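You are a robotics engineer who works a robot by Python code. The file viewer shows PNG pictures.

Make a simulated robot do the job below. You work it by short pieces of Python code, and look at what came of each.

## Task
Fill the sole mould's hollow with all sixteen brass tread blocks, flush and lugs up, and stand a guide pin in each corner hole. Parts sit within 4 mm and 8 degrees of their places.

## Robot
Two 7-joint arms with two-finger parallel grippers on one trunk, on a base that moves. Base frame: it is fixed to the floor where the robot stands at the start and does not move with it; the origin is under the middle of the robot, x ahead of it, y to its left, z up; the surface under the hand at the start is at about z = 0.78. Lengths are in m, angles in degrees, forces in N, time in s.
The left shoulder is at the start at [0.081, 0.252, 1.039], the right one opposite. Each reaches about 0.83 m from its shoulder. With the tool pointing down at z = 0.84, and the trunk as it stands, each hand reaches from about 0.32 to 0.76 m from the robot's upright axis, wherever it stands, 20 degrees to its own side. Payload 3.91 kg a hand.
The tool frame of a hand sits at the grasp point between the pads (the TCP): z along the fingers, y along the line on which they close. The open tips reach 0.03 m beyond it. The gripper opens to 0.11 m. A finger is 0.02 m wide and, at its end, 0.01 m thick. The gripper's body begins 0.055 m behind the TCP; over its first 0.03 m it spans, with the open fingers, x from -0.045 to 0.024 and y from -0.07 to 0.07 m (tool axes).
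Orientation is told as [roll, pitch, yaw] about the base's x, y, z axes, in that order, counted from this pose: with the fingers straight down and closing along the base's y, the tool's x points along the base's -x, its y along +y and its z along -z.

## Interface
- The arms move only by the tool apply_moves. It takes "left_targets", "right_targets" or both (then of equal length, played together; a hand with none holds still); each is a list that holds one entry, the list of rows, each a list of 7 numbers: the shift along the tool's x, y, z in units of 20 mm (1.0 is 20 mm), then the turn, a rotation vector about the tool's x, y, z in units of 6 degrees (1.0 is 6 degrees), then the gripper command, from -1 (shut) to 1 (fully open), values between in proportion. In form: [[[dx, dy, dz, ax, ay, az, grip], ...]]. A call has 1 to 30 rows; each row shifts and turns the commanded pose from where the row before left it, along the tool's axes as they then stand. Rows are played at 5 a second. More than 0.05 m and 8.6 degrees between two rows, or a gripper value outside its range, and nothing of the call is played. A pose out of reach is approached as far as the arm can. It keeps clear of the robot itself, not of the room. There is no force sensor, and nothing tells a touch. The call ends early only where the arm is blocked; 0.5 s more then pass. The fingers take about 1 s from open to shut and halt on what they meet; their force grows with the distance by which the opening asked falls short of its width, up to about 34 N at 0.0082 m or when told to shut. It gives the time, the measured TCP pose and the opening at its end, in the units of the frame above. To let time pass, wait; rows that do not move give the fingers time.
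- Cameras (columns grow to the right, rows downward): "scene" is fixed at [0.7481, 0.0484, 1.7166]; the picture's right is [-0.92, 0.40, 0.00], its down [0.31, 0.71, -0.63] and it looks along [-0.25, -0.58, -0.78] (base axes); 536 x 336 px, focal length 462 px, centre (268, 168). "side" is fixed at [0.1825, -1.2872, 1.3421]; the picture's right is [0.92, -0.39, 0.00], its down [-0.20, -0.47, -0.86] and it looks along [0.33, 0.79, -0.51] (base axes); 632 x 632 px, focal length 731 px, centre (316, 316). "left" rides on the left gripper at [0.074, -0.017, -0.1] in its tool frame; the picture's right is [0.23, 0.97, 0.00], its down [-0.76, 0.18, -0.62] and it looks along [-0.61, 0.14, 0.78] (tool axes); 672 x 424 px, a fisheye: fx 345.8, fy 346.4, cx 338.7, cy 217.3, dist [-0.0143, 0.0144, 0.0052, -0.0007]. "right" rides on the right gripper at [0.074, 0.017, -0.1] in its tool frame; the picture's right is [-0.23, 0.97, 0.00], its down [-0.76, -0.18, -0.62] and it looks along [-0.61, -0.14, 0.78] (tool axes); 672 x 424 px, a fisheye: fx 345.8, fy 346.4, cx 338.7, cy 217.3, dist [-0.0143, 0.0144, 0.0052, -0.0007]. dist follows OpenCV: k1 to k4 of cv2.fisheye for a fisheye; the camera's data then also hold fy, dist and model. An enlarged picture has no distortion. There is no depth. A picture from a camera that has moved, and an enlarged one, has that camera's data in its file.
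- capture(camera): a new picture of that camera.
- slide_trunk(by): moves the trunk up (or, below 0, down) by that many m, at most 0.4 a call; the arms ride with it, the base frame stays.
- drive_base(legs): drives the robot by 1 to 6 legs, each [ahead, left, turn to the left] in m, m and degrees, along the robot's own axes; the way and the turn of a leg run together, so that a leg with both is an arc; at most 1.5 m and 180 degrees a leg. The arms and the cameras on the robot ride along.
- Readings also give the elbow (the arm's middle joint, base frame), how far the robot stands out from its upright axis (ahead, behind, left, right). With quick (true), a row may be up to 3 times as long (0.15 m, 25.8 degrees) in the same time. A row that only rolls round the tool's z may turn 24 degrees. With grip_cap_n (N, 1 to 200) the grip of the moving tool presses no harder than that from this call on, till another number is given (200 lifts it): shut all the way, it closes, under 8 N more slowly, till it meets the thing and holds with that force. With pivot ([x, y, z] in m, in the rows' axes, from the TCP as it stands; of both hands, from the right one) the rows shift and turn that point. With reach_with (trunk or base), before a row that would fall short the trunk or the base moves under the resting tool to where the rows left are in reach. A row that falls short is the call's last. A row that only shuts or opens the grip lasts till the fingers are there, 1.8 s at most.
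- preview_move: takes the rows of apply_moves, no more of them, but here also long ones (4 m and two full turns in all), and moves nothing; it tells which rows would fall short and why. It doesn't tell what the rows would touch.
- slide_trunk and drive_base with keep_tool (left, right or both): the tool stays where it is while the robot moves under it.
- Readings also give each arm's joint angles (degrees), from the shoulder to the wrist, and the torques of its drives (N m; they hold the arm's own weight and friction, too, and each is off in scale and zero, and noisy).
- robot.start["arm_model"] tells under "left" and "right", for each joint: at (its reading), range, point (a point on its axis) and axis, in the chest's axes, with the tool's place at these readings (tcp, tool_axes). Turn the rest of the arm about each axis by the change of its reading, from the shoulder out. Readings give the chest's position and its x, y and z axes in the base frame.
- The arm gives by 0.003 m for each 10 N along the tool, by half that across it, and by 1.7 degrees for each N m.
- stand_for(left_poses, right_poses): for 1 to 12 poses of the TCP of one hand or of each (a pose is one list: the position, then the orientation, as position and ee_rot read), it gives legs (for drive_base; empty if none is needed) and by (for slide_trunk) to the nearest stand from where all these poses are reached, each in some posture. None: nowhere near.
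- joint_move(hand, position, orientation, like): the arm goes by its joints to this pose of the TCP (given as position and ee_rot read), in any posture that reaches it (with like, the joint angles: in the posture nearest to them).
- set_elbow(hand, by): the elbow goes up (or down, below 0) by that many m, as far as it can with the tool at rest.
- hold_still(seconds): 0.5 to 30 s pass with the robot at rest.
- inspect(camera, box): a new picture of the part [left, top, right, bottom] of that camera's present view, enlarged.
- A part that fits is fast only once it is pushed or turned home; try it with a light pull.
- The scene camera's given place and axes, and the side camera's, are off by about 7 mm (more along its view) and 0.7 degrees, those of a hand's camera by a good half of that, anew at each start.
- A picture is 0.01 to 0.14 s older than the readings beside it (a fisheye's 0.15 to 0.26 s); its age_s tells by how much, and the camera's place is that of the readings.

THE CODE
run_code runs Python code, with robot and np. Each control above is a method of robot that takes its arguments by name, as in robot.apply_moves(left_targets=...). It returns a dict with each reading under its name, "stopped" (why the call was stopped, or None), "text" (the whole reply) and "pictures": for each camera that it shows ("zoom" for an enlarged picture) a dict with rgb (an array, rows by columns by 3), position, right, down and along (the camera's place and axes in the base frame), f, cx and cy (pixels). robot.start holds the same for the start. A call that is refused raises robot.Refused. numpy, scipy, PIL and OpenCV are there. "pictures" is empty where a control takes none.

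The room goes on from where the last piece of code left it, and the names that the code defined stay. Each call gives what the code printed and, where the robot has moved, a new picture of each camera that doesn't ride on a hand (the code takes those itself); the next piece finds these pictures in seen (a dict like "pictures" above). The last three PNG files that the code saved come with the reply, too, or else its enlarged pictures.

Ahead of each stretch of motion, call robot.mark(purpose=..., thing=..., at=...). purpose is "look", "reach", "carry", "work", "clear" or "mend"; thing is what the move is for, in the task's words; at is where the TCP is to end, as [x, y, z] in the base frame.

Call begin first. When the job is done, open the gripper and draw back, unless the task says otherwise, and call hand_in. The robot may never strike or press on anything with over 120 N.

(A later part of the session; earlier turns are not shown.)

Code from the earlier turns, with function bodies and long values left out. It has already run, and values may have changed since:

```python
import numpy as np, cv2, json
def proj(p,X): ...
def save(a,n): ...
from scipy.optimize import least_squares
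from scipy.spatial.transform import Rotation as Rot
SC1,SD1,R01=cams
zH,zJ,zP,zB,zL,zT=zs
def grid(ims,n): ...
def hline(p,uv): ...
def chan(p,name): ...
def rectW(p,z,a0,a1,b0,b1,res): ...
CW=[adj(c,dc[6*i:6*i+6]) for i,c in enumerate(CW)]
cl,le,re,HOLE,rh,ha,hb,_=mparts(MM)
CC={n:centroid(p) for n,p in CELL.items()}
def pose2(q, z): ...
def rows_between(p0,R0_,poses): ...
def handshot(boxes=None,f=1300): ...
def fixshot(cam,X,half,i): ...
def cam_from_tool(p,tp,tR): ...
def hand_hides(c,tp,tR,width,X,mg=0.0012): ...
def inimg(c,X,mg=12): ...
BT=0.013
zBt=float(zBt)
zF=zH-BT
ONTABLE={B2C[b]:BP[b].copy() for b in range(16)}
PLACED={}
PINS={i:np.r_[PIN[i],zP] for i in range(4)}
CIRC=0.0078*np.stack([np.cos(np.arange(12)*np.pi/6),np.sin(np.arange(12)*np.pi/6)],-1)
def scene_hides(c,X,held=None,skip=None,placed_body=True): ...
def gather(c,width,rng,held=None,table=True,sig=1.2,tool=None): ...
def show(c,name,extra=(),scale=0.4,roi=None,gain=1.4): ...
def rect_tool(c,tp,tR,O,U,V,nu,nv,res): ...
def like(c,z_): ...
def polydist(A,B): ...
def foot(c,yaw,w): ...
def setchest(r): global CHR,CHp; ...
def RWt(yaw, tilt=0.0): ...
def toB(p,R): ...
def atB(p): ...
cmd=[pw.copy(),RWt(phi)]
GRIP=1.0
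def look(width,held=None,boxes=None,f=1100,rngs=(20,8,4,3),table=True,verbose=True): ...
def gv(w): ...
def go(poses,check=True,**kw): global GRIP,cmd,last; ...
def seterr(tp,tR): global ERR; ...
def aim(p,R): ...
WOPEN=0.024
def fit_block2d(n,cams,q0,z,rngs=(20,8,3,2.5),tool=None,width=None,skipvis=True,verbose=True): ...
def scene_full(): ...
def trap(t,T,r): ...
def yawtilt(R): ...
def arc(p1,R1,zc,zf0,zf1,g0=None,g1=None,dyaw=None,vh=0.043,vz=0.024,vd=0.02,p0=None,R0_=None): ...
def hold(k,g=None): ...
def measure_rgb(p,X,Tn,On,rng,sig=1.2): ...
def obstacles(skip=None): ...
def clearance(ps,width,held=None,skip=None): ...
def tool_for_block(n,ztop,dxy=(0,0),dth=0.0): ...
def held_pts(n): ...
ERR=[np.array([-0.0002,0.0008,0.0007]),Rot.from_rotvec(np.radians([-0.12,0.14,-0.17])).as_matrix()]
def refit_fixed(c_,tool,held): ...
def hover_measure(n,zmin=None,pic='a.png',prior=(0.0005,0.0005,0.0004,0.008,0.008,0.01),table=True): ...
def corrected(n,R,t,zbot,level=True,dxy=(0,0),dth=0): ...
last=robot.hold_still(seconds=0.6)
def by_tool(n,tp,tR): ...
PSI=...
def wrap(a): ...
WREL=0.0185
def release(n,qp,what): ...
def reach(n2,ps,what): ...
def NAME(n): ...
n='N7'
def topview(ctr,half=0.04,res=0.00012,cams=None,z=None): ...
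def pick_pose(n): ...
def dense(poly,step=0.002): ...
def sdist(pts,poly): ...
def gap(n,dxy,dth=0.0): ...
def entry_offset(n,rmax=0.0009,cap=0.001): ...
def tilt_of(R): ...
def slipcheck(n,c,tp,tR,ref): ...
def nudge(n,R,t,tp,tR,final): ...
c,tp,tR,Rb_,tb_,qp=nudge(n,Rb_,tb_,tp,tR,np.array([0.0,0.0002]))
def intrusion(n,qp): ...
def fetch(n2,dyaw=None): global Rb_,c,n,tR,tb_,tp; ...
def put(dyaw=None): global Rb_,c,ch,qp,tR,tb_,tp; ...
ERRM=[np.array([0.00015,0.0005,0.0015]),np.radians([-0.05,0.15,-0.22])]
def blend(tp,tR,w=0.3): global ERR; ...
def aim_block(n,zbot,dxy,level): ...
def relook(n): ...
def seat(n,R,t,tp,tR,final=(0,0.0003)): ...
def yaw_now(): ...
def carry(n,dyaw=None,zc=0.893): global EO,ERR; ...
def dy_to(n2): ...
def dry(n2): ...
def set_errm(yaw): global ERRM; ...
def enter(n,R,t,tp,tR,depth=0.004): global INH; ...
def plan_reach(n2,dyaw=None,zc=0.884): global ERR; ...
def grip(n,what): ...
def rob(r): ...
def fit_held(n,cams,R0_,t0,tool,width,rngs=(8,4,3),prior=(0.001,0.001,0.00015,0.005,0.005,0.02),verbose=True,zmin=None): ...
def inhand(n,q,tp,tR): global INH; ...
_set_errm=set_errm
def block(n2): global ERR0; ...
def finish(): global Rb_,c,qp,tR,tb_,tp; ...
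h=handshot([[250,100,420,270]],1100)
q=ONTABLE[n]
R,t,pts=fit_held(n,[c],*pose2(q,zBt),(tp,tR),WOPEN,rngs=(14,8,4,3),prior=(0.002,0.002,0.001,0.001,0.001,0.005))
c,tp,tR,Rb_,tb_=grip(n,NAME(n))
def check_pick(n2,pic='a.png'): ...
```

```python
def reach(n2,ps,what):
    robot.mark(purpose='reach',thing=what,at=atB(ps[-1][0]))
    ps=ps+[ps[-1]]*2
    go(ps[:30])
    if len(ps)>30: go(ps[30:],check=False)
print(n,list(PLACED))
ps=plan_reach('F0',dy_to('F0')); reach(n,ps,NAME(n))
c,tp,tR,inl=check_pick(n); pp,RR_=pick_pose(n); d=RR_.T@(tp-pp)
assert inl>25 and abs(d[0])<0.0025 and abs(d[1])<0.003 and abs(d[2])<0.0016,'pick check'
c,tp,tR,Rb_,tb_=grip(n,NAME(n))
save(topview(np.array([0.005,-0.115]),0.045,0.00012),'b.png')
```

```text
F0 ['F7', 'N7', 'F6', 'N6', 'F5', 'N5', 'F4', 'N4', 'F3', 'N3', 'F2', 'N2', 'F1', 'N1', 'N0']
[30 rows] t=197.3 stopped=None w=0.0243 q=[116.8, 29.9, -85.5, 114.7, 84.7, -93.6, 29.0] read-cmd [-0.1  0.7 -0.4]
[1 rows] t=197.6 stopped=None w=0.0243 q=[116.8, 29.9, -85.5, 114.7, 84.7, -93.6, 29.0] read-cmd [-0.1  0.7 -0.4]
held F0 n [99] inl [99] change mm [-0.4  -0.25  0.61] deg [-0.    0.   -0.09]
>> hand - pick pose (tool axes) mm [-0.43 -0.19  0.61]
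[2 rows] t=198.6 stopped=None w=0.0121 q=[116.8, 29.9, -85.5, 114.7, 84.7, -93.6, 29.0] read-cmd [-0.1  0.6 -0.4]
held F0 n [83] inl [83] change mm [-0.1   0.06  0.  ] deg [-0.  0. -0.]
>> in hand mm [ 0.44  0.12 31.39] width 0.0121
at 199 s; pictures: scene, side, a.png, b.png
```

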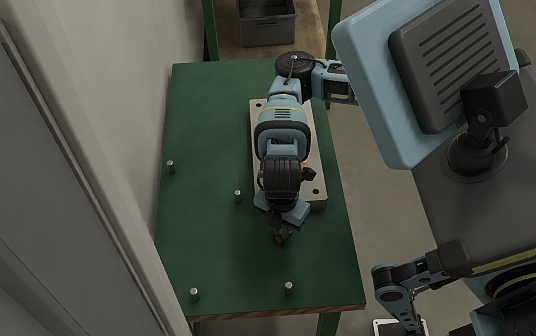

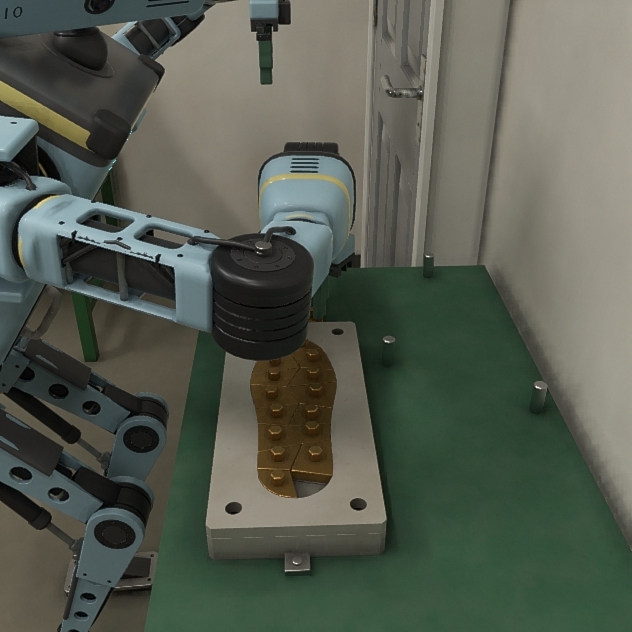

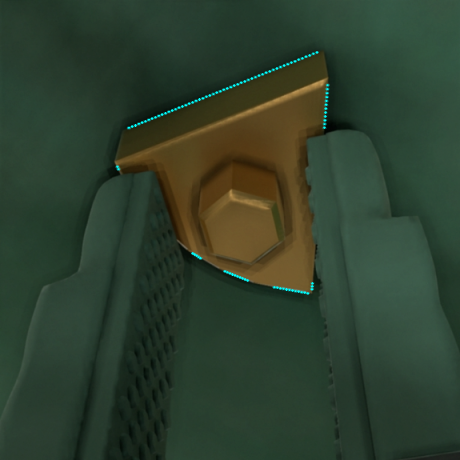

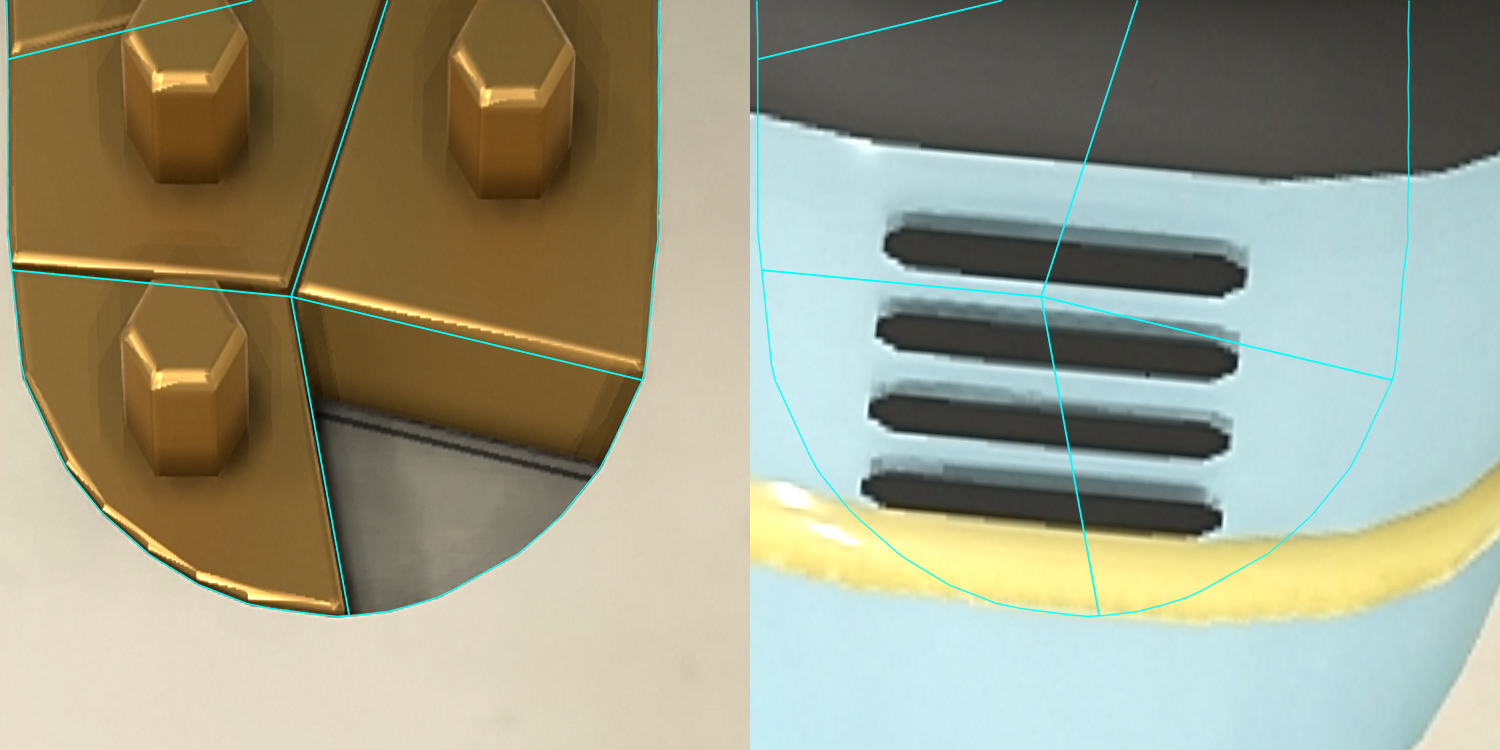

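```python
_set_errm(0); ERRM[0]=ERRM[0]+[0.0000,0.0008,0.0003]
c,tp,tR,Rb_,tb_=carry(n); ch=c
bot=tb_+Rb_@[0,0,-BT]; assert np.linalg.norm(bot[:2]-CC[n]-EO)<0.002 and bot[2]-zH>0.0003,'hover check'
FINAL=EO*0.7
finish()
```

```text
entry offset mm [-0.1  0.8] gap 0.73 gap at centre 0.4
rows 16 clear [('mould', 4.7), ('N0lug', 7.8), ('F1lug', 12.9)]
[18 rows] t=202.3 stopped=None w=0.0121 q=[115.8, 84.8, -77.6, 113.5, 90.9, -94.5, 28.5] read-cmd [-0.5  0.7 -1.5]
fitcam n 721 {'hole': 96, 'outer': 212, 'rim': 413} med 0.14 inl 0.99 shift mm [-1.05  0.7  -1.  ] deg [-0.22 -0.05  0.17] sd [0.02 0.02 0.03]
vis-cmd mm [-0.55  1.83  0.64] deg [-0.25  0.09 -0.01] | read-cmd [-0.48  0.69 -1.52] [-0.23  0.14  0.1 ]
held F0 n [82, 132, 115] inl [73, 127, 84] change mm [ 0.18 -0.18 -0.69] deg [ 0.15 -0.16 -0.03]
>> block bottom - cell mm [-0.75  1.01] above top 0.65 rpy [-0.08 -0.22  0.14]
>> gap now 0.17
[6 rows] t=203.7 stopped=None w=0.0121 q=[115.3, 84.8, -77.8, 113.5, 90.6, -93.8, 28.5] read-cmd [-0.7 -0.4  0.4]
>> entered? vis-cmd [-0.18  1.82  1.69] [-0.27  0.11  0.05] inl 0.99
>> by hand pose: bottom - cell mm [-0.52  0.86] above floor 9.58 rpy [-0.09 -0.2   0.15]
>> slip px 0 0 match 1.0
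[5 rows] t=204.7 stopped=None w=0.0121 q=[114.2, 84.8, -78.3, 113.6, 89.9, -92.4, 28.5] read-cmd [0.1 1.1 0.5]
>> seated vis-cmd [-0.14  2.46  1.93] [-0.28  0.13  0.04] inl 0.99
>> by hand pose: bottom - cell mm [-0.39  1.42] above floor -0.32 rpy [-0.1  -0.18  0.15]
>> slip px 0 0 match 0.99
>> intrusion -1000
at 205 s; pictures: scene, side, a.png
```

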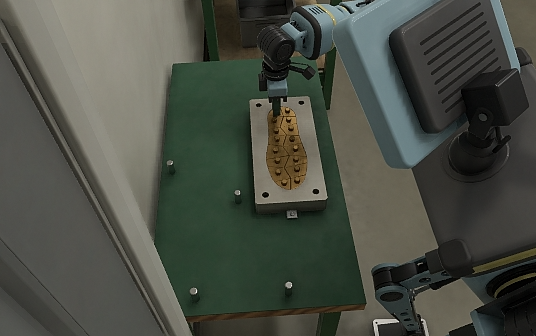

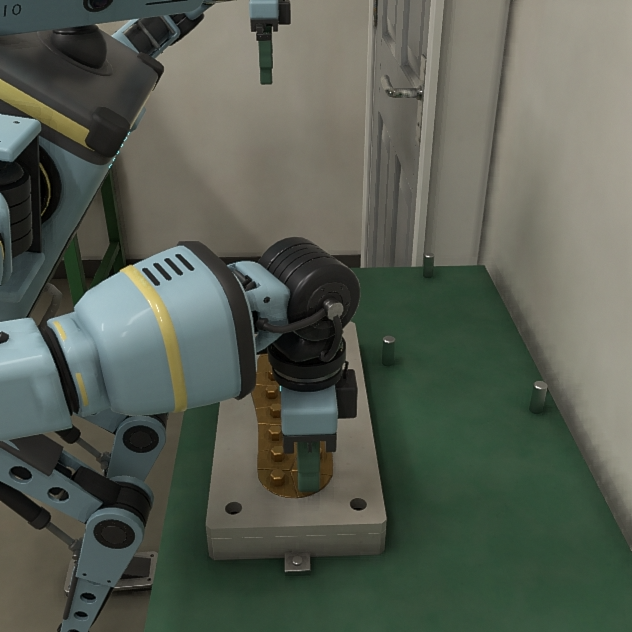

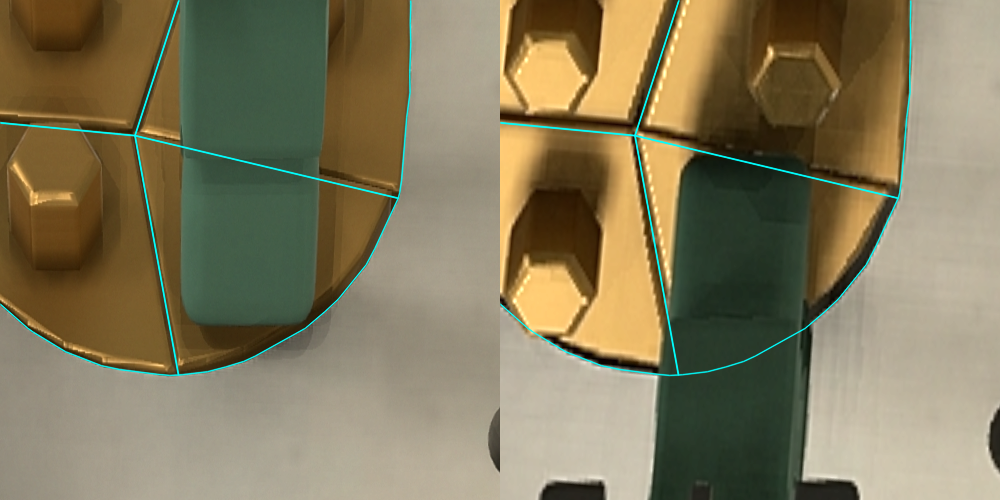

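```python
def pin_points(top,ax,r,L,c_,nl=14):
    e1=np.cross(ax,c_['position']-top); e1/=np.linalg.norm(e1); e2=np.cross(e1,ax)   # e2 toward the camera
    if e2@(c_['position']-top)<0: e2=-e2
    D=(c_['position']-top)@e2; al=np.arcsin(r/D); X=[];T=[];O=[]
    for sg in (1,-1):
        o=sg*e1*np.cos(al)+e2*np.sin(al); s_=np.linspace(0.003,L-0.002,nl*2)
        X.append(top+o*r-ax*s_[:,None]); T.append(np.tile(ax,(len(s_),1))); O.append(np.tile(o,(len(s_),1)))
    th=np.radians(np.linspace(-55,55,nl)); 
    o=-e2*np.cos(th)[:,None]+e1*np.sin(th)[:,None]; V=c_['position']-top; steep=(V@ax)>abs(D)
    X.append(top+o*(r if steep else r-0.001)-ax*(0.001 if steep else 0)); T.append(np.cross(ax,o)); O.append(o+ax)
    o=e2*np.cos(th)[:,None]+e1*np.sin(th)[:,None]
    X.append(top+o*r-ax*(L-0.001)); T.append(np.cross(ax,o)); O.append(o-ax)
    return np.concatenate(X),np.concatenate(T),np.concatenate(O)
def fit_pin(i,cams,top0,ax0,r0,L0_,prior,tool=None,width=0.016,rngs=(8,4,2.5),verbose=True,zmin=None):
    pr=np.array(prior); x=np.zeros(7)
    def un(x): a_=ax0+[x[3],x[4],0]; return top0+x[:3],a_/np.linalg.norm(a_),r0+x[5],L0_+x[6]
    for rng in rngs:
        ob=[]
        for c_ in cams:
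            X,T,O=pin_points(*un(x),c_); ok=inimg(c_,X,6)&~scene_hides(c_,X,skip=('P',i))
            if tool is not None: ok&=~hand_hides(c_,tool[0],tool[1],width,X,mg=0.0006)
            if zmin is not None: ok&=X[:,2]>zmin
            idx=np.where(ok)[0]
            if len(idx)==0: ob.append((c_,idx,np.zeros((0,2)),np.zeros((0,2)))); continue
            k=c_['f']/np.linalg.norm(c_['position']-top0)/7500
            qq,nn,st,off=measure_rgb(c_,X[ok],T[ok],O[ok],max(2,rng*k)); gd=st>8; ob.append((c_,idx[gd],qq[gd],nn[gd]))
        sc_=max(0.5,rng/6)
        def raw(x): return [((proj(c_,pin_points(*un(x),c_)[0][idx])-qq)*nn).sum(1) for c_,idx,qq,nn in ob]
        x=least_squares(lambda x:np.r_[rob(np.concatenate(raw(x))/sc_),2*x/pr],x,x_scale=pr).x
    rs=raw(x); top,ax,r_,L=un(x)
    if verbose: print('pin',i,'n',[len(a_) for a_ in rs],'inl',[int(np.sum(np.abs(a_)<1)) for a_ in rs],'top',(top*1000).round(2),'change',(x[:3]*1000).round(2),'tilt',np.degrees(ax[:2]).round(2),'r',round(r_*1000,2),'L',round(L*1000,2))
    return top,ax,r_,L,[pin_points(top,ax,r_,L,c_)[0][idx] for c_,idx,qq,nn in ob]
UP=np.array([0,0,1.]); _sv=dict(PLACED); PLACED.clear()
for i in range(4): fit_pin(i,CW[:2],PINS[i]+[0,0,0.0005],UP,0.0075,0.040,(0.002,0.002,0.002,1e-4,1e-4,0.001,0.002),rngs=(12,6,3))
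PLACED.update(_sv)
o,dd=hline(SC1,[(0,897),(192,1350)]); print('frame silhouette: b at a=',[[round(o[1]+d[1]/d[0]*(aa-o[0]),3) for aa in (0.215,0.235,0.33)] for d in dd],o)
ims=[]
for zz in (zH,zH-0.013,zH-0.016):
    im=np.clip(rectW(CW[2],zz,HOLE[2][0]-.014,HOLE[2][0]+.014,HOLE[2][1]-.014,HOLE[2][1]+.014,0.00007)*2.5,0,255).astype(np.uint8).copy(); cv2.circle(im,(200,200),int(rh/0.00007),(0,255,255),1); ims.append(im)
save(grid(ims,3),'a.png')
```

```text
pin 0 n [69, 76] inl [67, 72] top [294.23  32.29 821.15] change [-0.03 -0.03 -0.28] tilt [0. 0.] r 7.91 L 40.68
pin 1 n [64, 76] inl [59, 71] top [126.37 139.85 821.08] change [ 0.13  0.36 -0.36] tilt [-0.  0.] r 7.87 L 41.11
pin 2 n [55, 70] inl [39, 67] top [221.51 381.99 821.12] change [-0.06  0.22 -0.31] tilt [-0.  0.] r 7.86 L 40.58
pin 3 n [63, 73] inl [59, 70] top [ 26.4  384.01 820.91] change [-0.03  1.11 -0.52] tilt [-0. -0.] r 7.96 L 41.24
frame silhouette: b at a= [[np.float64(0.484), np.float64(0.439), np.float64(0.228)], [np.float64(0.484), np.float64(0.439), np.float64(0.228)]] [0.0756 0.7936]
at 205 s; pictures: a.png
```

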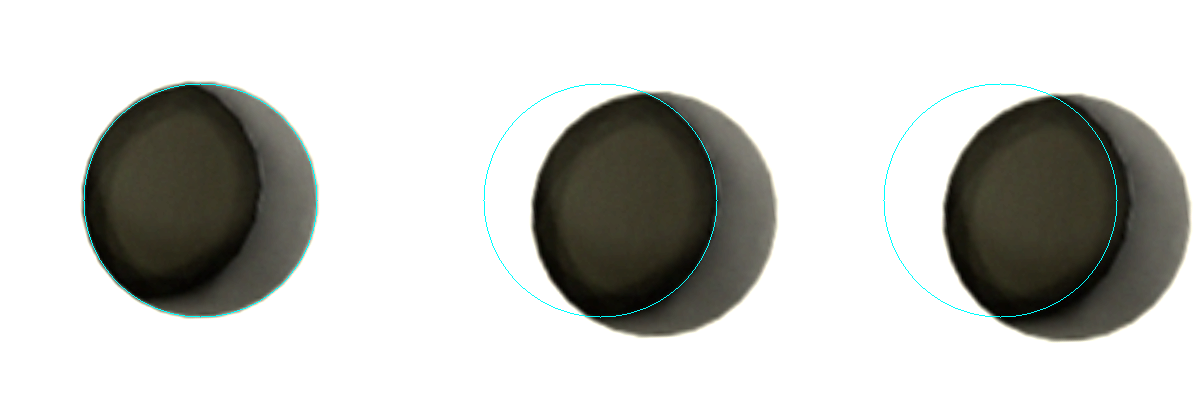

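```python
PR=0.0079; PL=0.040
for i,p_ in enumerate([(294.23,32.29),(126.37,139.85),(221.51,381.99),(26.4,384.01)]): PINS[i]=np.r_[np.array(p_)/1000,0.8211]
PYAW={0:(0,14),2:(40,12),3:(40,0),1:(20,0)}; WPIN=0.028; WP=0.0158
def err_at(p,yaw):
    global ERRM
    _set_errm(yaw); ERRM[0]=ERRM[0]+[-0.004*p[0],-0.005*(p[1]-0.08),0.0001]
    return [ERRM[0].copy(),Rot.from_rotvec(ERRM[1]).as_matrix()]
def pin_pick_pose(i):
    R=RWt(*PYAW[i]); return PINS[i]-[0,0,0.010]-R[:,2]*0.021,R
def pin_reach(i,zc,zf0,g0):
    global ERR
    ERR=err_at(PINS[i],PYAW[i][0]); p1,R1=aim(*pin_pick_pose(i))
    ps=arc(p1+[0,0,0.003],R1,zc,zf0,0.868,g0=g0,g1=gv(WPIN),vz=0.018,vd=0.018)+[(p1,R1,gv(WPIN))]
    print('rows',len(ps),clearance(ps[1:],WPIN),robot.preview_move(right_targets=[rows_between(cmd[0],cmd[1],ps)])['text'])
    return ps
def pin_check(i,width,pic='a.png'):
    tp,tR=cmd[0]+ERR[0],ERR[1]@cmd[1]
    c=cam_from_tool(handshot([[250,90,420,260]],1100),tp,tR)
    top,ax,_,_,pts=fit_pin(i,[c],PINS[i],UP,PR,PL,(0.002,0.002,0.0007,1e-3,1e-3,1e-6,1e-6),tool=(tp,tR),width=width,rngs=(14,8,4,3))
    print('>> pin top in tool axes',(tR.T@(top-tp)*1000).round(2),'wanted',(tR.T@(PINS[i]-pin_pick_pose(i)[0])*1000).round(2))
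    save(show(c,None,[(pts[0],(0,255,255))],scale=0.9),pic)
    return tp,tR,top
PLACED[n]=qp
i=0; ps=pin_reach(i,0.884,0.872,gv(WREL))
release(n,qp,NAME(n)); reach(None,ps,'guide pin for the far heel corner hole')
tp,tR,top=pin_check(i,WPIN)
```

```text
rows 15 [('P0', 5.5), ('mould', 5.6), ('F0lug', 5.7)] every row is in reach
[1 rows] t=205.3 stopped=None w=0.0182 q=[114.1, 84.8, -78.3, 113.6, 89.8, -92.3, 28.5] read-cmd [0.1 0.1 0.6]
[17 rows] t=208.8 stopped=None w=0.0283 q=[116.8, 35.1, -81.0, 63.0, 76.1, -79.3, 27.9] read-cmd [-0.6  1.4 -0.1]
pin 0 n [68] inl [68] top [294.99  31.13 820.25] change [ 0.76 -1.16 -0.85] tilt [-0.01  0.02] r 7.9 L 40.0
>> pin top in tool axes [-2.95 -1.16 12.31] wanted [-2.42  0.   11.3 ]
at 209 s; pictures: scene, side, a.png
```

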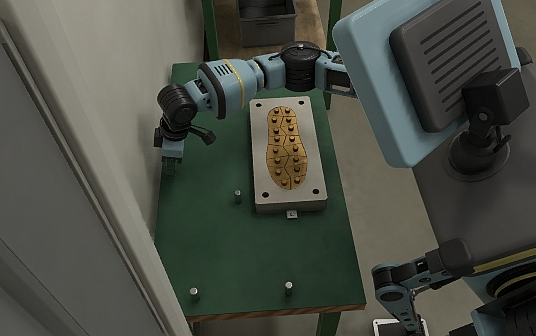

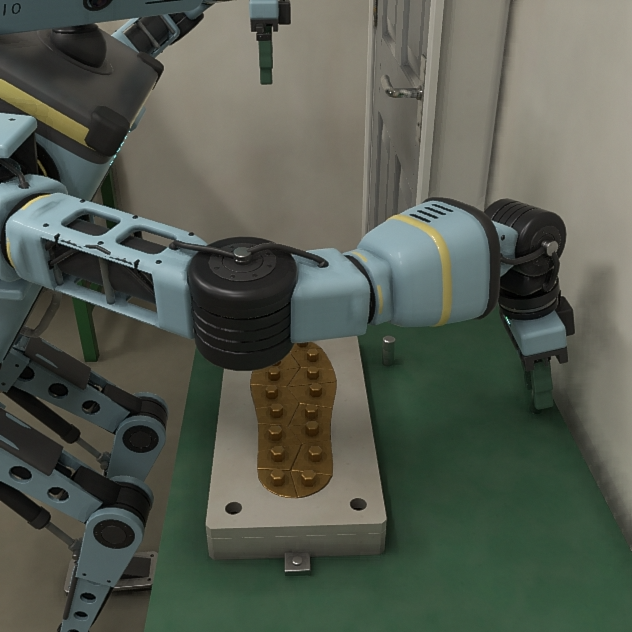

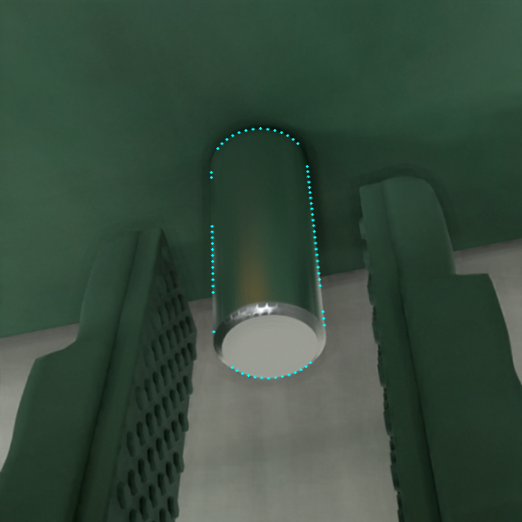

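```python
def pin_grip(i,tp,tR,top,what):
    global PH
    dy=(top-tp)@tR[:,1]; p1=cmd[0]+tR[:,1]*dy*(0.8 if abs(dy)>0.0006 else 0)
    robot.mark(purpose='reach',thing=what,at=atB(p1))
    go([(p1,cmd[1].copy(),-1.0)]*3,check=False)
    assert 0.014<last['right_width']<0.017
    tp2=tp+tR[:,1]*dy
    c=cam_from_tool(handshot([[250,90,420,260]],1100),tp2,tR)
    t2,ax,_,_,pts=fit_pin(i,[c],top,UP,PR,PL,(0.001,0.001,0.0003,0.004,0.004,1e-6,1e-6),tool=(tp2,tR),width=WP)
    PH=[tR.T@(t2-tp2),tR.T@ax]; PH[0][1]=0.00008; print('>> in hand',(PH[0]*1000).round(2),PH[1].round(4)); del PINS[i]
def pin_tool(R,bottom):
    a_=R@PH[1]; dR=Rot.align_vectors([UP],[a_])[0].as_matrix(); R=dR@R
    return bottom-R@(PH[0]-PH[1]*PL),R
def pin_held(tp,tR):
    return ('pin',Rot.align_vectors([tR@PH[1]],[UP])[0].as_matrix(),tp+tR@PH[0])
def pin_by_tool(h,tp,tR):
    bot=tp+tR@(PH[0]-PH[1]*PL); a_=tR@PH[1]
    print('>> by hand pose: pin bottom - hole mm',((bot[:2]-HOLE[h])*1000).round(2),'above floor',round((bot[2]-zF)*1000,2),'tilt',np.degrees(a_[:2]).round(2),'vis-cmd',((tp-cmd[0])*1000).round(2)); return bot
def pin_hover(i,h):
    global PH
    c,tp,tR=look(WP,held=pin_held(cmd[0]+ERR[0],ERR[1]@cmd[1]))
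    t0=tp+tR@PH[0]; sB=fixshot('side',t0-[0,0,0.025],53,1); sA=fixshot('scene',t0-[0,0,0.025],28,0)
    top,ax,_,_,pts=fit_pin(i,[c,sB,sA],t0,tR@PH[1],PR,PL,(0.0008,0.0008,0.0008,0.01,0.01,1e-6,1e-6),tool=(tp,tR),width=WP,rngs=(10,5,3))
    PH=[tR.T@(top-tp),tR.T@ax]; bot=pin_by_tool(h,tp,tR); ims=[]
    for c_,p_,k in ((c,pts[0],0.8),(sB,pts[1],1.3),(sA,pts[2],2.0)):
        u_=proj(c_,top-ax*0.025).astype(int); hh=int(225/k); c_=dict(c_); c_.pop('obs',None)
        x0,y0=max(u_[0]-hh,0),max(u_[1]-hh,0); im=show(c_,None,[(p_,(0,255,255))],scale=k,roi=(x0,y0,x0+2*hh,y0+2*hh))
        o=np.zeros((450,450,3),np.uint8); o[:im.shape[0],:im.shape[1]]=im[:450,:450]; ims.append(o)
    save(np.concatenate(ims,1),'a.png')
    return c,tp,tR,bot
def pin_carry(i,h,yaw,what,zc=0.895,extra=(0,0,0),zf1=0.888):
    global ERR
    ERR=err_at(HOLE[h],yaw); ERRM[0]=ERRM[0]+extra; ERR[0]=ERRM[0].copy()
    p1,R1=aim(*pin_tool(RWt(yaw,PYAW[i][1]),np.r_[HOLE[h],zH+0.0028]))
    ps=arc(p1+[0,0,0.004],R1,zc,0.855,zf1)
    ps=ps[:-1]+[(p1+[0,0,0.004],R1,-1.0),(p1+[0,0,0.001],R1,-1.0),(p1,R1,-1.0)]
    e1=np.cross(PH[1],[0,1,0]); hp=PH[0]-PH[1]*PL+CIRC[:,:1]*e1+CIRC[:,1:]*np.array([0,1,0])
    cl_=clearance(ps[:-2],WP,hp); print('rows',len(ps),cl_); assert cl_[0][1]>3.5
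    robot.mark(purpose='carry',thing=what,at=atB(p1-[0,0,0.016]))
    go(ps+[ps[-1]]*2)
    return pin_hover(i,h)
what='guide pin for the far heel corner hole'
pin_grip(i,tp,tR,top,what)
c,tp,tR,bot=pin_carry(i,0,0,what,extra=(-0.0002,0.0002,0))
```

```text
[3 rows] t=209.8 stopped=None w=0.0147 q=[116.9, 35.2, -81.0, 63.0, 76.2, -79.4, 27.8] read-cmd [-0.2  0.3  0.9]
pin 0 n [42] inl [38] top [295.15  31.11 820.25] change [ 0.16 -0.02  0.  ] tilt [-0.07 -0.03] r 7.9 L 40.0
>> in hand [-3.11  0.08 12.34] [-0.2408 -0.0005 -0.9706]
rows 14 [('mould', 5.5), ('F0lug', 37.2), ('F1lug', 53.6)]
[16 rows] t=213.1 stopped=None w=0.0147 q=[114.2, 87.6, -76.2, 110.5, 85.6, -81.2, 23.2] read-cmd [-1.   0.7 -0.4]
fitcam n 408 {'outer': 183, 'rim': 225} med 0.09 inl 0.98 shift mm [-0.4   0.27 -0.23] deg [ 0.05 -0.19 -0.04] sd [0.04 0.04 0.05]
vis-cmd mm [-0.23  2.15  1.38] deg [ 0.02 -0.05 -0.22] | read-cmd [-0.96  0.75 -0.36] [-0.   -0.03  0.  ]
pin 0 n [43, 17, 18] inl [39, 17, 17] top [  58.61 -153.87  868.03] change [-0.96  0.14  0.8 ] tilt [-0.76  0.02] r 7.9 L 40.0
>> by hand pose: pin bottom - hole mm [-0.54  0.41] above floor 16.7 tilt [-0.76  0.02] vis-cmd [-0.23  2.15  1.38]
at 213 s; pictures: scene, side, a.png
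```

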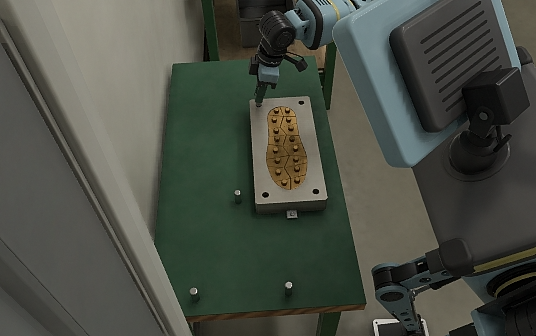

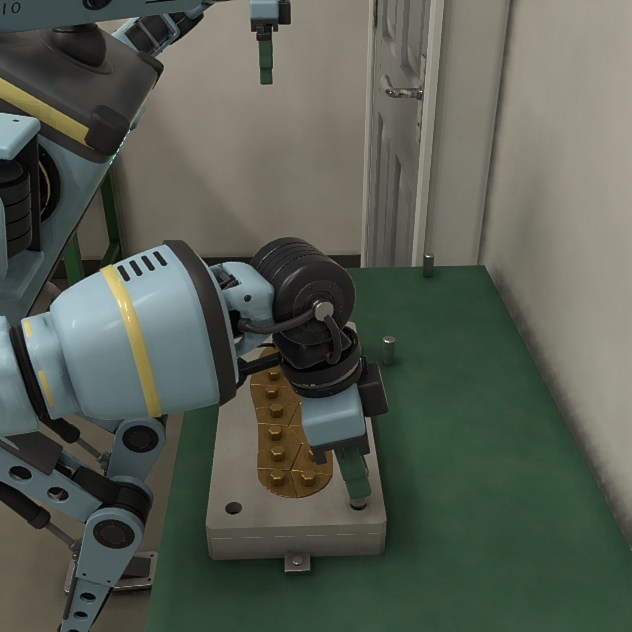

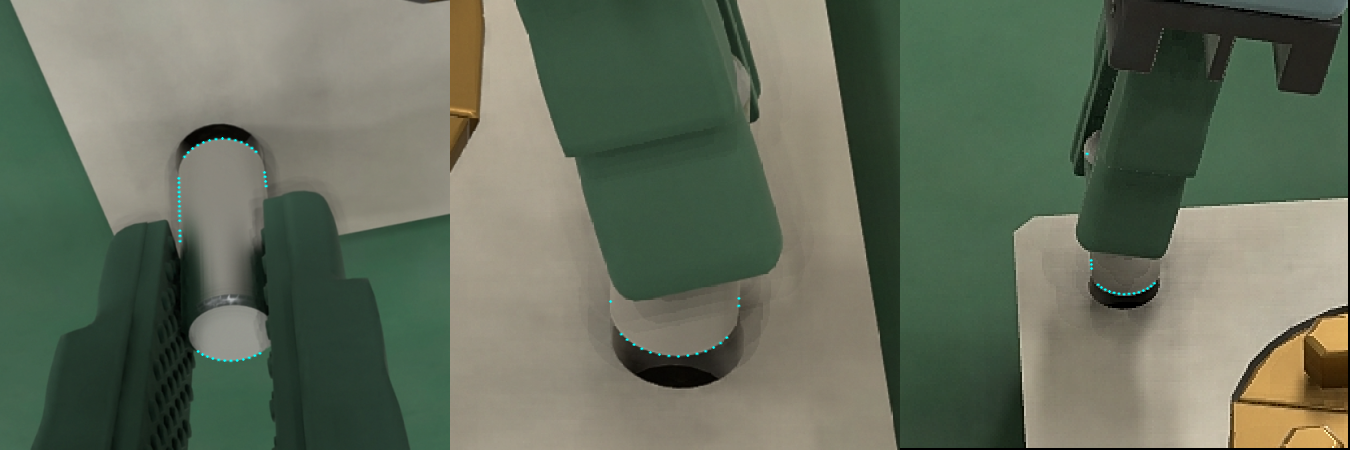

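```python
def pin_aim(h,zb,lev):
    Ra=ERR[1]@cmd[1]; a_=Ra@PH[1]; dR=Rot.from_rotvec(Rot.align_vectors([UP],[a_])[0].as_rotvec()*lev).as_matrix(); Ra=dR@Ra
    return aim(np.r_[HOLE[h],zb]-Ra@(PH[0]-PH[1]*PL),Ra)
def pin_slip(c,tp,tR,ref):
    X=tp+(PH[0]+np.array([(x,y,0) for x in (-0.011,0.011) for y in (-0.004,0.004)]))@tR.T; uv=proj(c,X); x0,y0=uv.min(0).astype(int); x1,y1=uv.max(0).astype(int)
    m_=cv2.matchTemplate(chan(c,'g')[y0-25:y1+25,x0-25:x1+25],chan(ref,'g')[y0:y1,x0:x1],cv2.TM_CCOEFF_NORMED); j=np.unravel_index(m_.argmax(),m_.shape)
    print('>> slip px',j[1]-25,j[0]-25,'match',round(float(m_.max()),2)); return np.hypot(j[1]-25,j[0]-25)
def pin_insert(i,h):
    global c,tp,tR,bot
    ch=c; blend(tp,tR,0.6); ERR[0]=ERR[0]+[0.0003,0.0001,0]
    pb_,Ra=pin_aim(h,zH-0.004,0.6); pa=pb_.copy(); pa[2]=cmd[0][2]-0.0008
    go([(pa,Ra,-1.0)]+[(pa+(pb_-pa)*s_,Ra,-1.0) for s_ in (0.3,0.7,1,1,1)],check=False)
    c,tp,tR=look(WP,held=pin_held(cmd[0]+ERR[0],ERR[1]@cmd[1]),verbose=False); bot=pin_by_tool(h,tp,tR); sl=pin_slip(c,tp,tR,ch)
    assert bot[2]<zH-0.0022 and sl<4,'entry check'
    blend(tp,tR,0.6); pb_,Ra=pin_aim(h,zF-0.0005,0.0); p0=cmd[0].copy()
    go([(p0+(pb_-p0)*s_,Ra,-1.0) for s_ in (0.35,0.75,1,1,1)],check=False)
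    c,tp,tR=look(WP,held=pin_held(cmd[0]+ERR[0],ERR[1]@cmd[1]),verbose=False); bot=pin_by_tool(h,tp,tR); sl=pin_slip(c,tp,tR,ch)
    sB=fixshot('side',bot+[0,0,0.02],53,1); u_=proj(c,bot+[0,0,0.02]).astype(int); c_=dict(c); c_.pop('obs')
    save(np.concatenate([show(c_,None,scale=0.8,roi=(u_[0]-250,u_[1]-250,u_[0]+250,u_[1]+250)),cv2.resize(sB['rgb'],(400,400))],1),'a.png')
pin_insert(0,0)
```

```text
[6 rows] t=214.4 stopped=None w=0.0147 q=[113.3, 87.3, -76.7, 110.0, 85.3, -80.4, 23.1] read-cmd [-0.   0.7 -1.5]
>> by hand pose: pin bottom - hole mm [-0.34  0.44] above floor 8.01 tilt [-0.27  0.03] vis-cmd [-0.21  2.59  0.36]
>> slip px 0 0 match 0.94
[5 rows] t=215.5 stopped=None w=0.0147 q=[112.4, 87.4, -77.1, 110.1, 84.7, -79.1, 23.2] read-cmd [-0.8  1.9 -1. ]
>> by hand pose: pin bottom - hole mm [-0.26  0.23] above floor 0.48 tilt [-0.34  0.03] vis-cmd [-0.52  2.53  1.7 ]
>> slip px 0 0 match 0.88
at 216 s; pictures: scene, side, a.png
```

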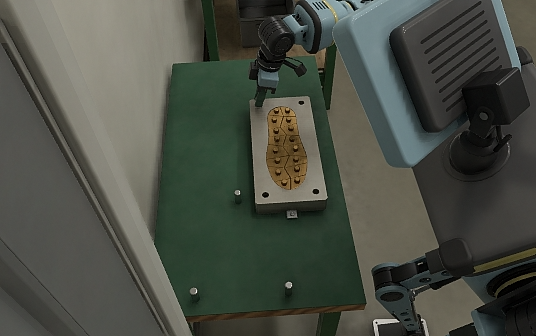

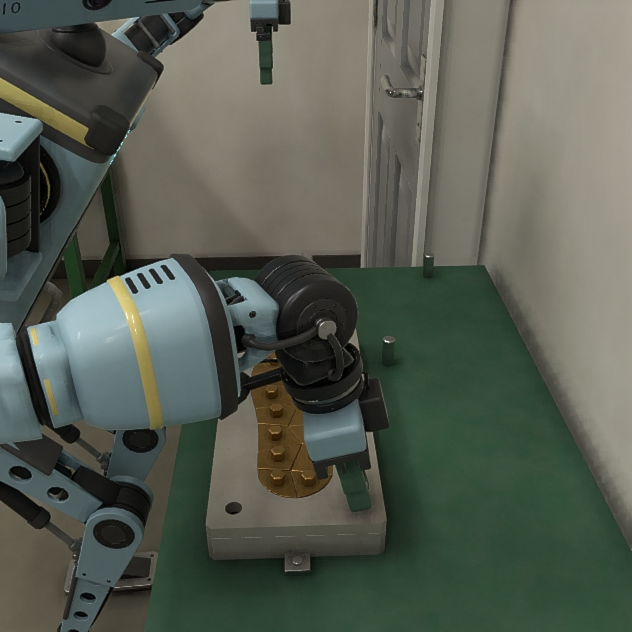

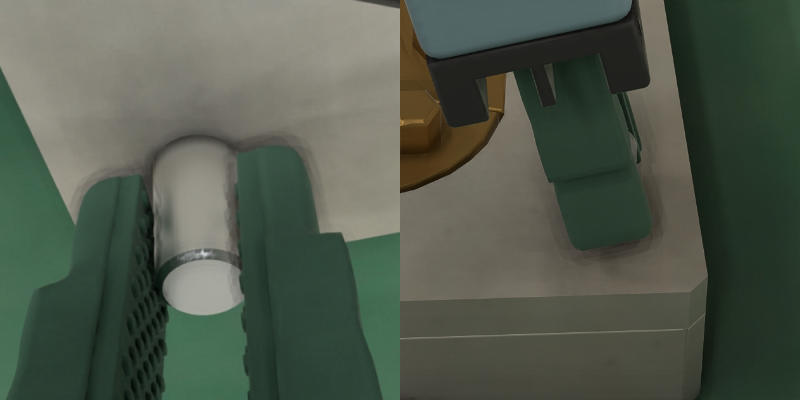

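```python
def pin_next(iprev,hprev,i,what_prev,what):
    PINS[iprev]=np.r_[HOLE[hprev],zF+PL]
    ps=pin_reach(i,0.902,0.892,gv(0.026))
    t=robot.preview_move(right_targets=[rows_between(cmd[0],cmd[1],ps)])['text']; assert 'every row' in t
    robot.mark(purpose='clear',thing=what_prev,at=atB(cmd[0]+[0,0,0.035]))
    go(hold(1,gv(0.026)),check=False)
    reach(None,ps,what)
    return pin_check(i,WPIN)
whatp,what=what,'guide pin for the far toe corner hole'
i=2; tp,tR,top=pin_next(0,0,i,whatp,what)
```

```text
rows 21 [('P0', 3.7), ('P2', 6.3), ('mould', 10.8)] every row is in reach
[1 rows] t=216.1 stopped=None w=0.0257 q=[112.3, 87.4, -77.2, 110.1, 84.7, -79.0, 23.2] read-cmd [-0.4  0.  -0.8]
[23 rows] t=220.8 stopped=None w=0.0276 q=[118.5, 0.6, -84.1, 58.8, 78.9, -80.6, 17.9] read-cmd [-0.1  1.8 -1.2]
pin 2 n [77] inl [70] top [222.11 379.92 821.17] change [ 0.6  -2.07  0.07] tilt [-0.02  0.01] r 7.9 L 40.0
>> pin top in tool axes [-1.24 -1.97 10.97] wanted [-2.08  0.   11.22]
at 221 s; pictures: scene, side, a.png
```

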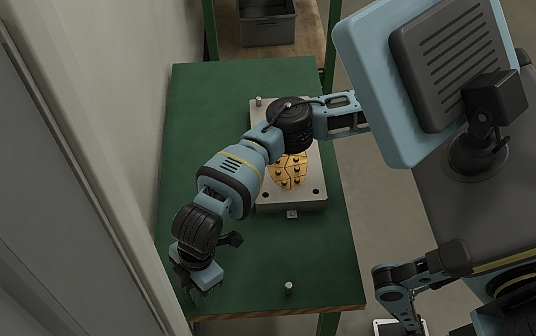

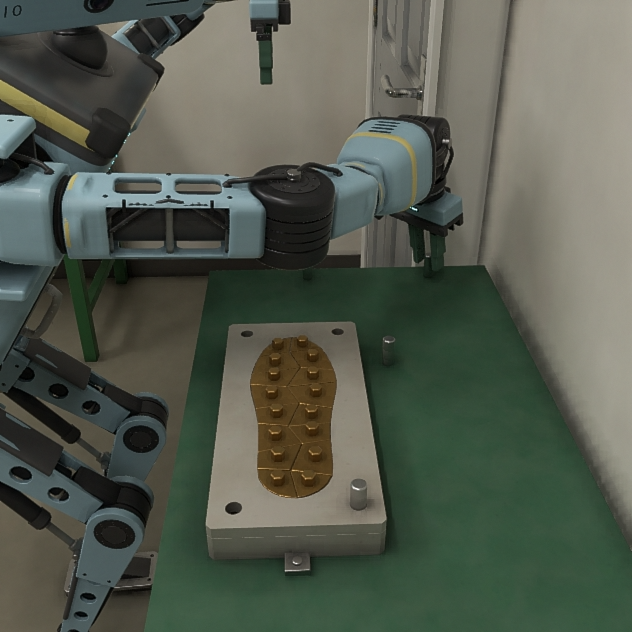

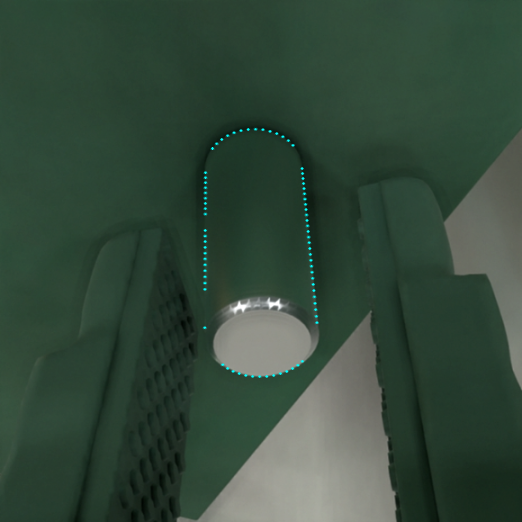

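```python
def pin_grip(i,tp,tR,top,what):
    global PH
    dy=(top-tp)@tR[:,1]; mv=abs(dy)>0.0008; p1=cmd[0]+tR[:,1]*dy*(0.85 if mv else 0)
    robot.mark(purpose='reach',thing=what,at=atB(p1))
    go(([(p1,cmd[1].copy(),GRIP)] if mv else [])+[(p1,cmd[1].copy(),-1.0)]*2,check=False)
    assert 0.014<last['right_width']<0.017
    tp2=tp+tR[:,1]*dy
    c=cam_from_tool(handshot([[250,90,420,260]],1100),tp2,tR)
    t2,ax,_,_,pts=fit_pin(i,[c],top,UP,PR,PL,(0.001,0.001,0.0003,0.004,0.004,1e-6,1e-6),tool=(tp2,tR),width=WP)
    PH=[tR.T@(t2-tp2),tR.T@ax]; PH[0][1]=0.00008; print('>> in hand',(PH[0]*1000).round(2),PH[1].round(4)); del PINS[i]
pin_grip(i,tp,tR,top,what)
c,tp,tR,bot=pin_carry(i,3,40,what,extra=(-0.0002,0.0006,0))
assert np.linalg.norm(bot[:2]-HOLE[3])<0.0022 and bot[2]>zH+0.0008
pin_insert(i,3)
```

```text
[3 rows] t=221.7 stopped=None w=0.0146 q=[118.5, 0.7, -84.0, 58.6, 78.9, -80.6, 17.6] read-cmd [1.1 1.2 0.5]
pin 2 n [45] inl [45] top [221.91 379.8  820.96] change [-0.2  -0.12 -0.21] tilt [-0.11 -0.17] r 7.9 L 40.0
>> in hand [-0.97  0.08 11.13] [-0.2047 -0.001  -0.9788]
rows 14 [('mould', 5.5), ('F7lug', 41.1), ('P1', 52.9)]
[16 rows] t=225.0 stopped=None w=0.0146 q=[118.5, 50.2, -78.8, 122.2, 84.7, -87.7, 31.3] read-cmd [-0.4  2.1 -0.7]
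fitcam n 339 {'hole': 12, 'outer': 151, 'rim': 176} med 0.09 inl 0.99 shift mm [ 0.49  0.16 -0.23] deg [0.05 0.05 0.14] sd [0.04 0.04 0.02]
vis-cmd mm [-0.11  1.45  1.05] deg [ 0.02  0.19 -0.03] | read-cmd [-0.4   2.08 -0.72] [0.08 0.25 0.13]
pin 2 n [40, 44, 41] inl [40, 41, 38] top [ 59.65 154.31 867.34] change [-0.33 -0.41  0.46] tilt [ 0.   -0.36] r 7.9 L 40.0
>> by hand pose: pin bottom - hole mm [-0.05  0.32] above floor 16.01 tilt [ 0.   -0.36] vis-cmd [-0.11  1.45  1.05]
[6 rows] t=226.3 stopped=None w=0.0146 q=[117.7, 50.2, -79.2, 122.2, 83.8, -87.2, 31.3] read-cmd [0.4 0.9 1.1]
>> by hand pose: pin bottom - hole mm [0.02 0.3 ] above floor 9.34 tilt [ 0.01 -0.35] vis-cmd [0.11 1.48 1.49]
>> slip px 0 0 match 0.85
[5 rows] t=227.4 stopped=None w=0.0146 q=[116.6, 50.4, -79.7, 122.5, 82.4, -86.3, 31.4] read-cmd [0.6 1.4 1.3]
>> by hand pose: pin bottom - hole mm [-0.29  0.19] above floor 0.08 tilt [-0.15 -0.38] vis-cmd [-0.51  1.36  1.98]
>> slip px 0 0 match 0.83
at 227 s; pictures: scene, side, a.png
```

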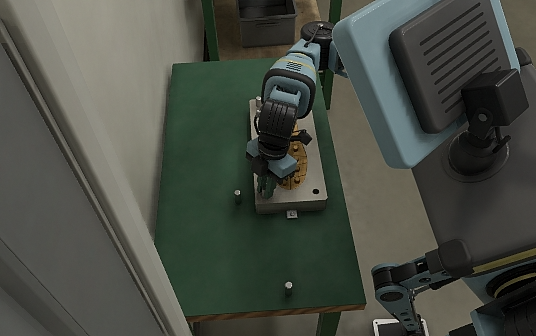

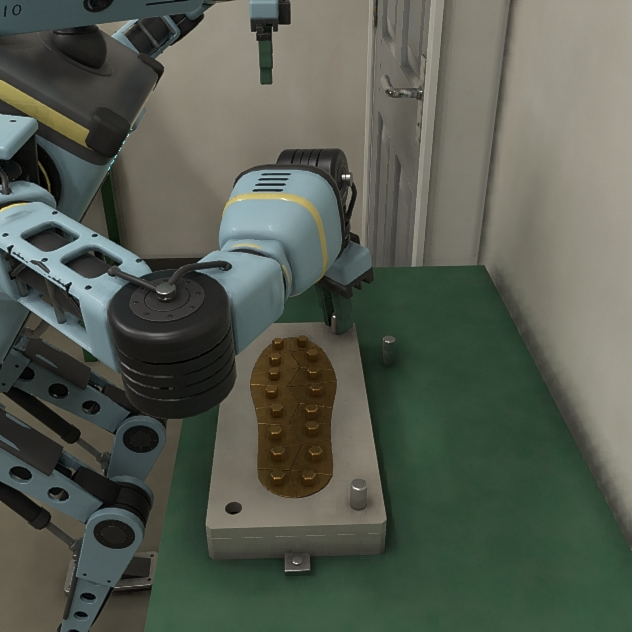

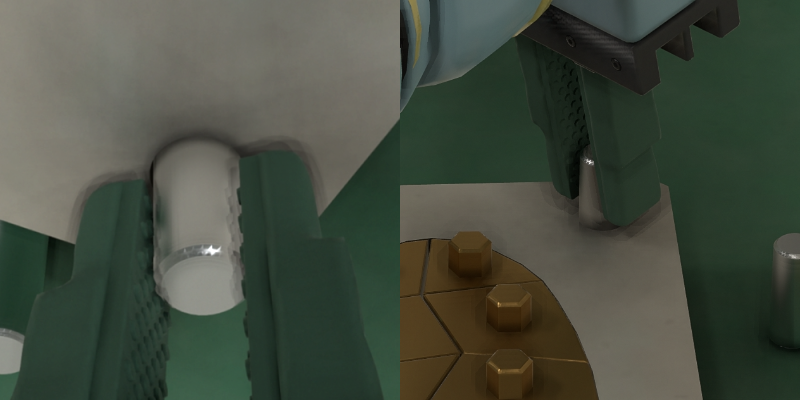

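```python
def err_at(p,yaw):
    global ERRM
    _set_errm(yaw); ERRM[0]=ERRM[0]+[-0.004*p[0],0.0009-0.003*(p[1]-0.08),0.0]
    return [ERRM[0].copy(),Rot.from_rotvec(ERRM[1]).as_matrix()]
whatp,what=what,'guide pin for the near toe corner hole'
i=3; tp,tR,top=pin_next(2,3,i,whatp,what)
d=tR.T@(top-tp); assert abs(d[0])<0.003 and abs(d[1])<0.004 and abs(d[2]-0.011)<0.003
pin_grip(i,tp,tR,top,what)
c,tp,tR,bot=pin_carry(i,2,40,what)
assert np.linalg.norm(bot[:2]-HOLE[2])<0.0022 and bot[2]>zH+0.0008
pin_insert(i,2)
```

```text
rows 14 [('P2', 5.0), ('P3', 5.7), ('mould', 9.5)] every row is in reach
[1 rows] t=228.0 stopped=None w=0.0253 q=[116.5, 50.4, -79.8, 122.6, 82.3, -86.2, 31.4] read-cmd [-0.6  2.5 -0.3]
[16 rows] t=231.3 stopped=None w=0.0285 q=[119.1, 6.6, -88.0, 97.7, 85.4, -91.9, 50.9] read-cmd [ 0.   0.9 -0.2]
pin 3 n [84] inl [83] top [ 25.82 383.89 821.36] change [-0.58 -0.12  0.26] tilt [-0.02 -0.01] r 7.9 L 40.0
>> pin top in tool axes [ 0.52  0.28 10.74] wanted [-0. -0. 11.]
[2 rows] t=232.1 stopped=None w=0.0147 q=[119.1, 6.6, -87.9, 97.7, 85.4, -91.9, 50.9] read-cmd [-0.1  0.9 -0.2]
pin 3 n [39] inl [38] top [ 25.86 383.98 821.24] change [ 0.04  0.09 -0.13] tilt [-0.15 -0.1 ] r 7.9 L 40.0
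>> in hand [ 0.43  0.08 10.86] [ 0.0031  0.0004 -1.    ]
rows 13 [('mould', 5.6), ('N7lug', 30.2), ('F7lug', 52.6)]
[15 rows] t=235.2 stopped=None w=0.0147 q=[118.9, 49.4, -78.6, 138.8, 93.8, -97.5, 49.3] read-cmd [-1.6  1.1  1.4]
fitcam n 528 {'outer': 192, 'rim': 336} med 0.11 inl 0.99 shift mm [-0.29 -0.32  0.35] deg [-0.02 -0.14  0.08] sd [0.03 0.05 0.05]
vis-cmd mm [0.17 1.19 1.7 ] deg [-0.05  0.   -0.1 ] | read-cmd [-1.65  1.11  1.41] [-0.15 -0.07 -0.09]
pin 3 n [31, 31, 35] inl [26, 31, 34] top [-60.05 153.65 867.76] change [-0.27 -0.36  0.13] tilt [-0.41 -0.45] r 7.9 L 40.0
>> by hand pose: pin bottom - hole mm [-0.06 -0.31] above floor 16.44 tilt [-0.41 -0.45] vis-cmd [0.17 1.19 1.7 ]
[6 rows] t=236.5 stopped=None w=0.0147 q=[117.9, 49.5, -79.3, 138.9, 92.4, -97.1, 49.2] read-cmd [0.4 1.3 1.7]
>> by hand pose: pin bottom - hole mm [-0.03 -0.13] above floor 9.12 tilt [-0.4  -0.48] vis-cmd [0.25 0.99 1.62]
>> slip px 0 0 match 0.85
[5 rows] t=237.6 stopped=None w=0.0147 q=[116.8, 49.6, -80.1, 139.0, 90.6, -96.5, 49.0] read-cmd [-0.3  1.8  0.9]
>> by hand pose: pin bottom - hole mm [ 0.1  -0.06] above floor 0.12 tilt [-0.41 -0.46] vis-cmd [0.23 1.03 2.08]
>> slip px 0 0 match 0.8
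at 238 s; pictures: scene, side, a.png
```

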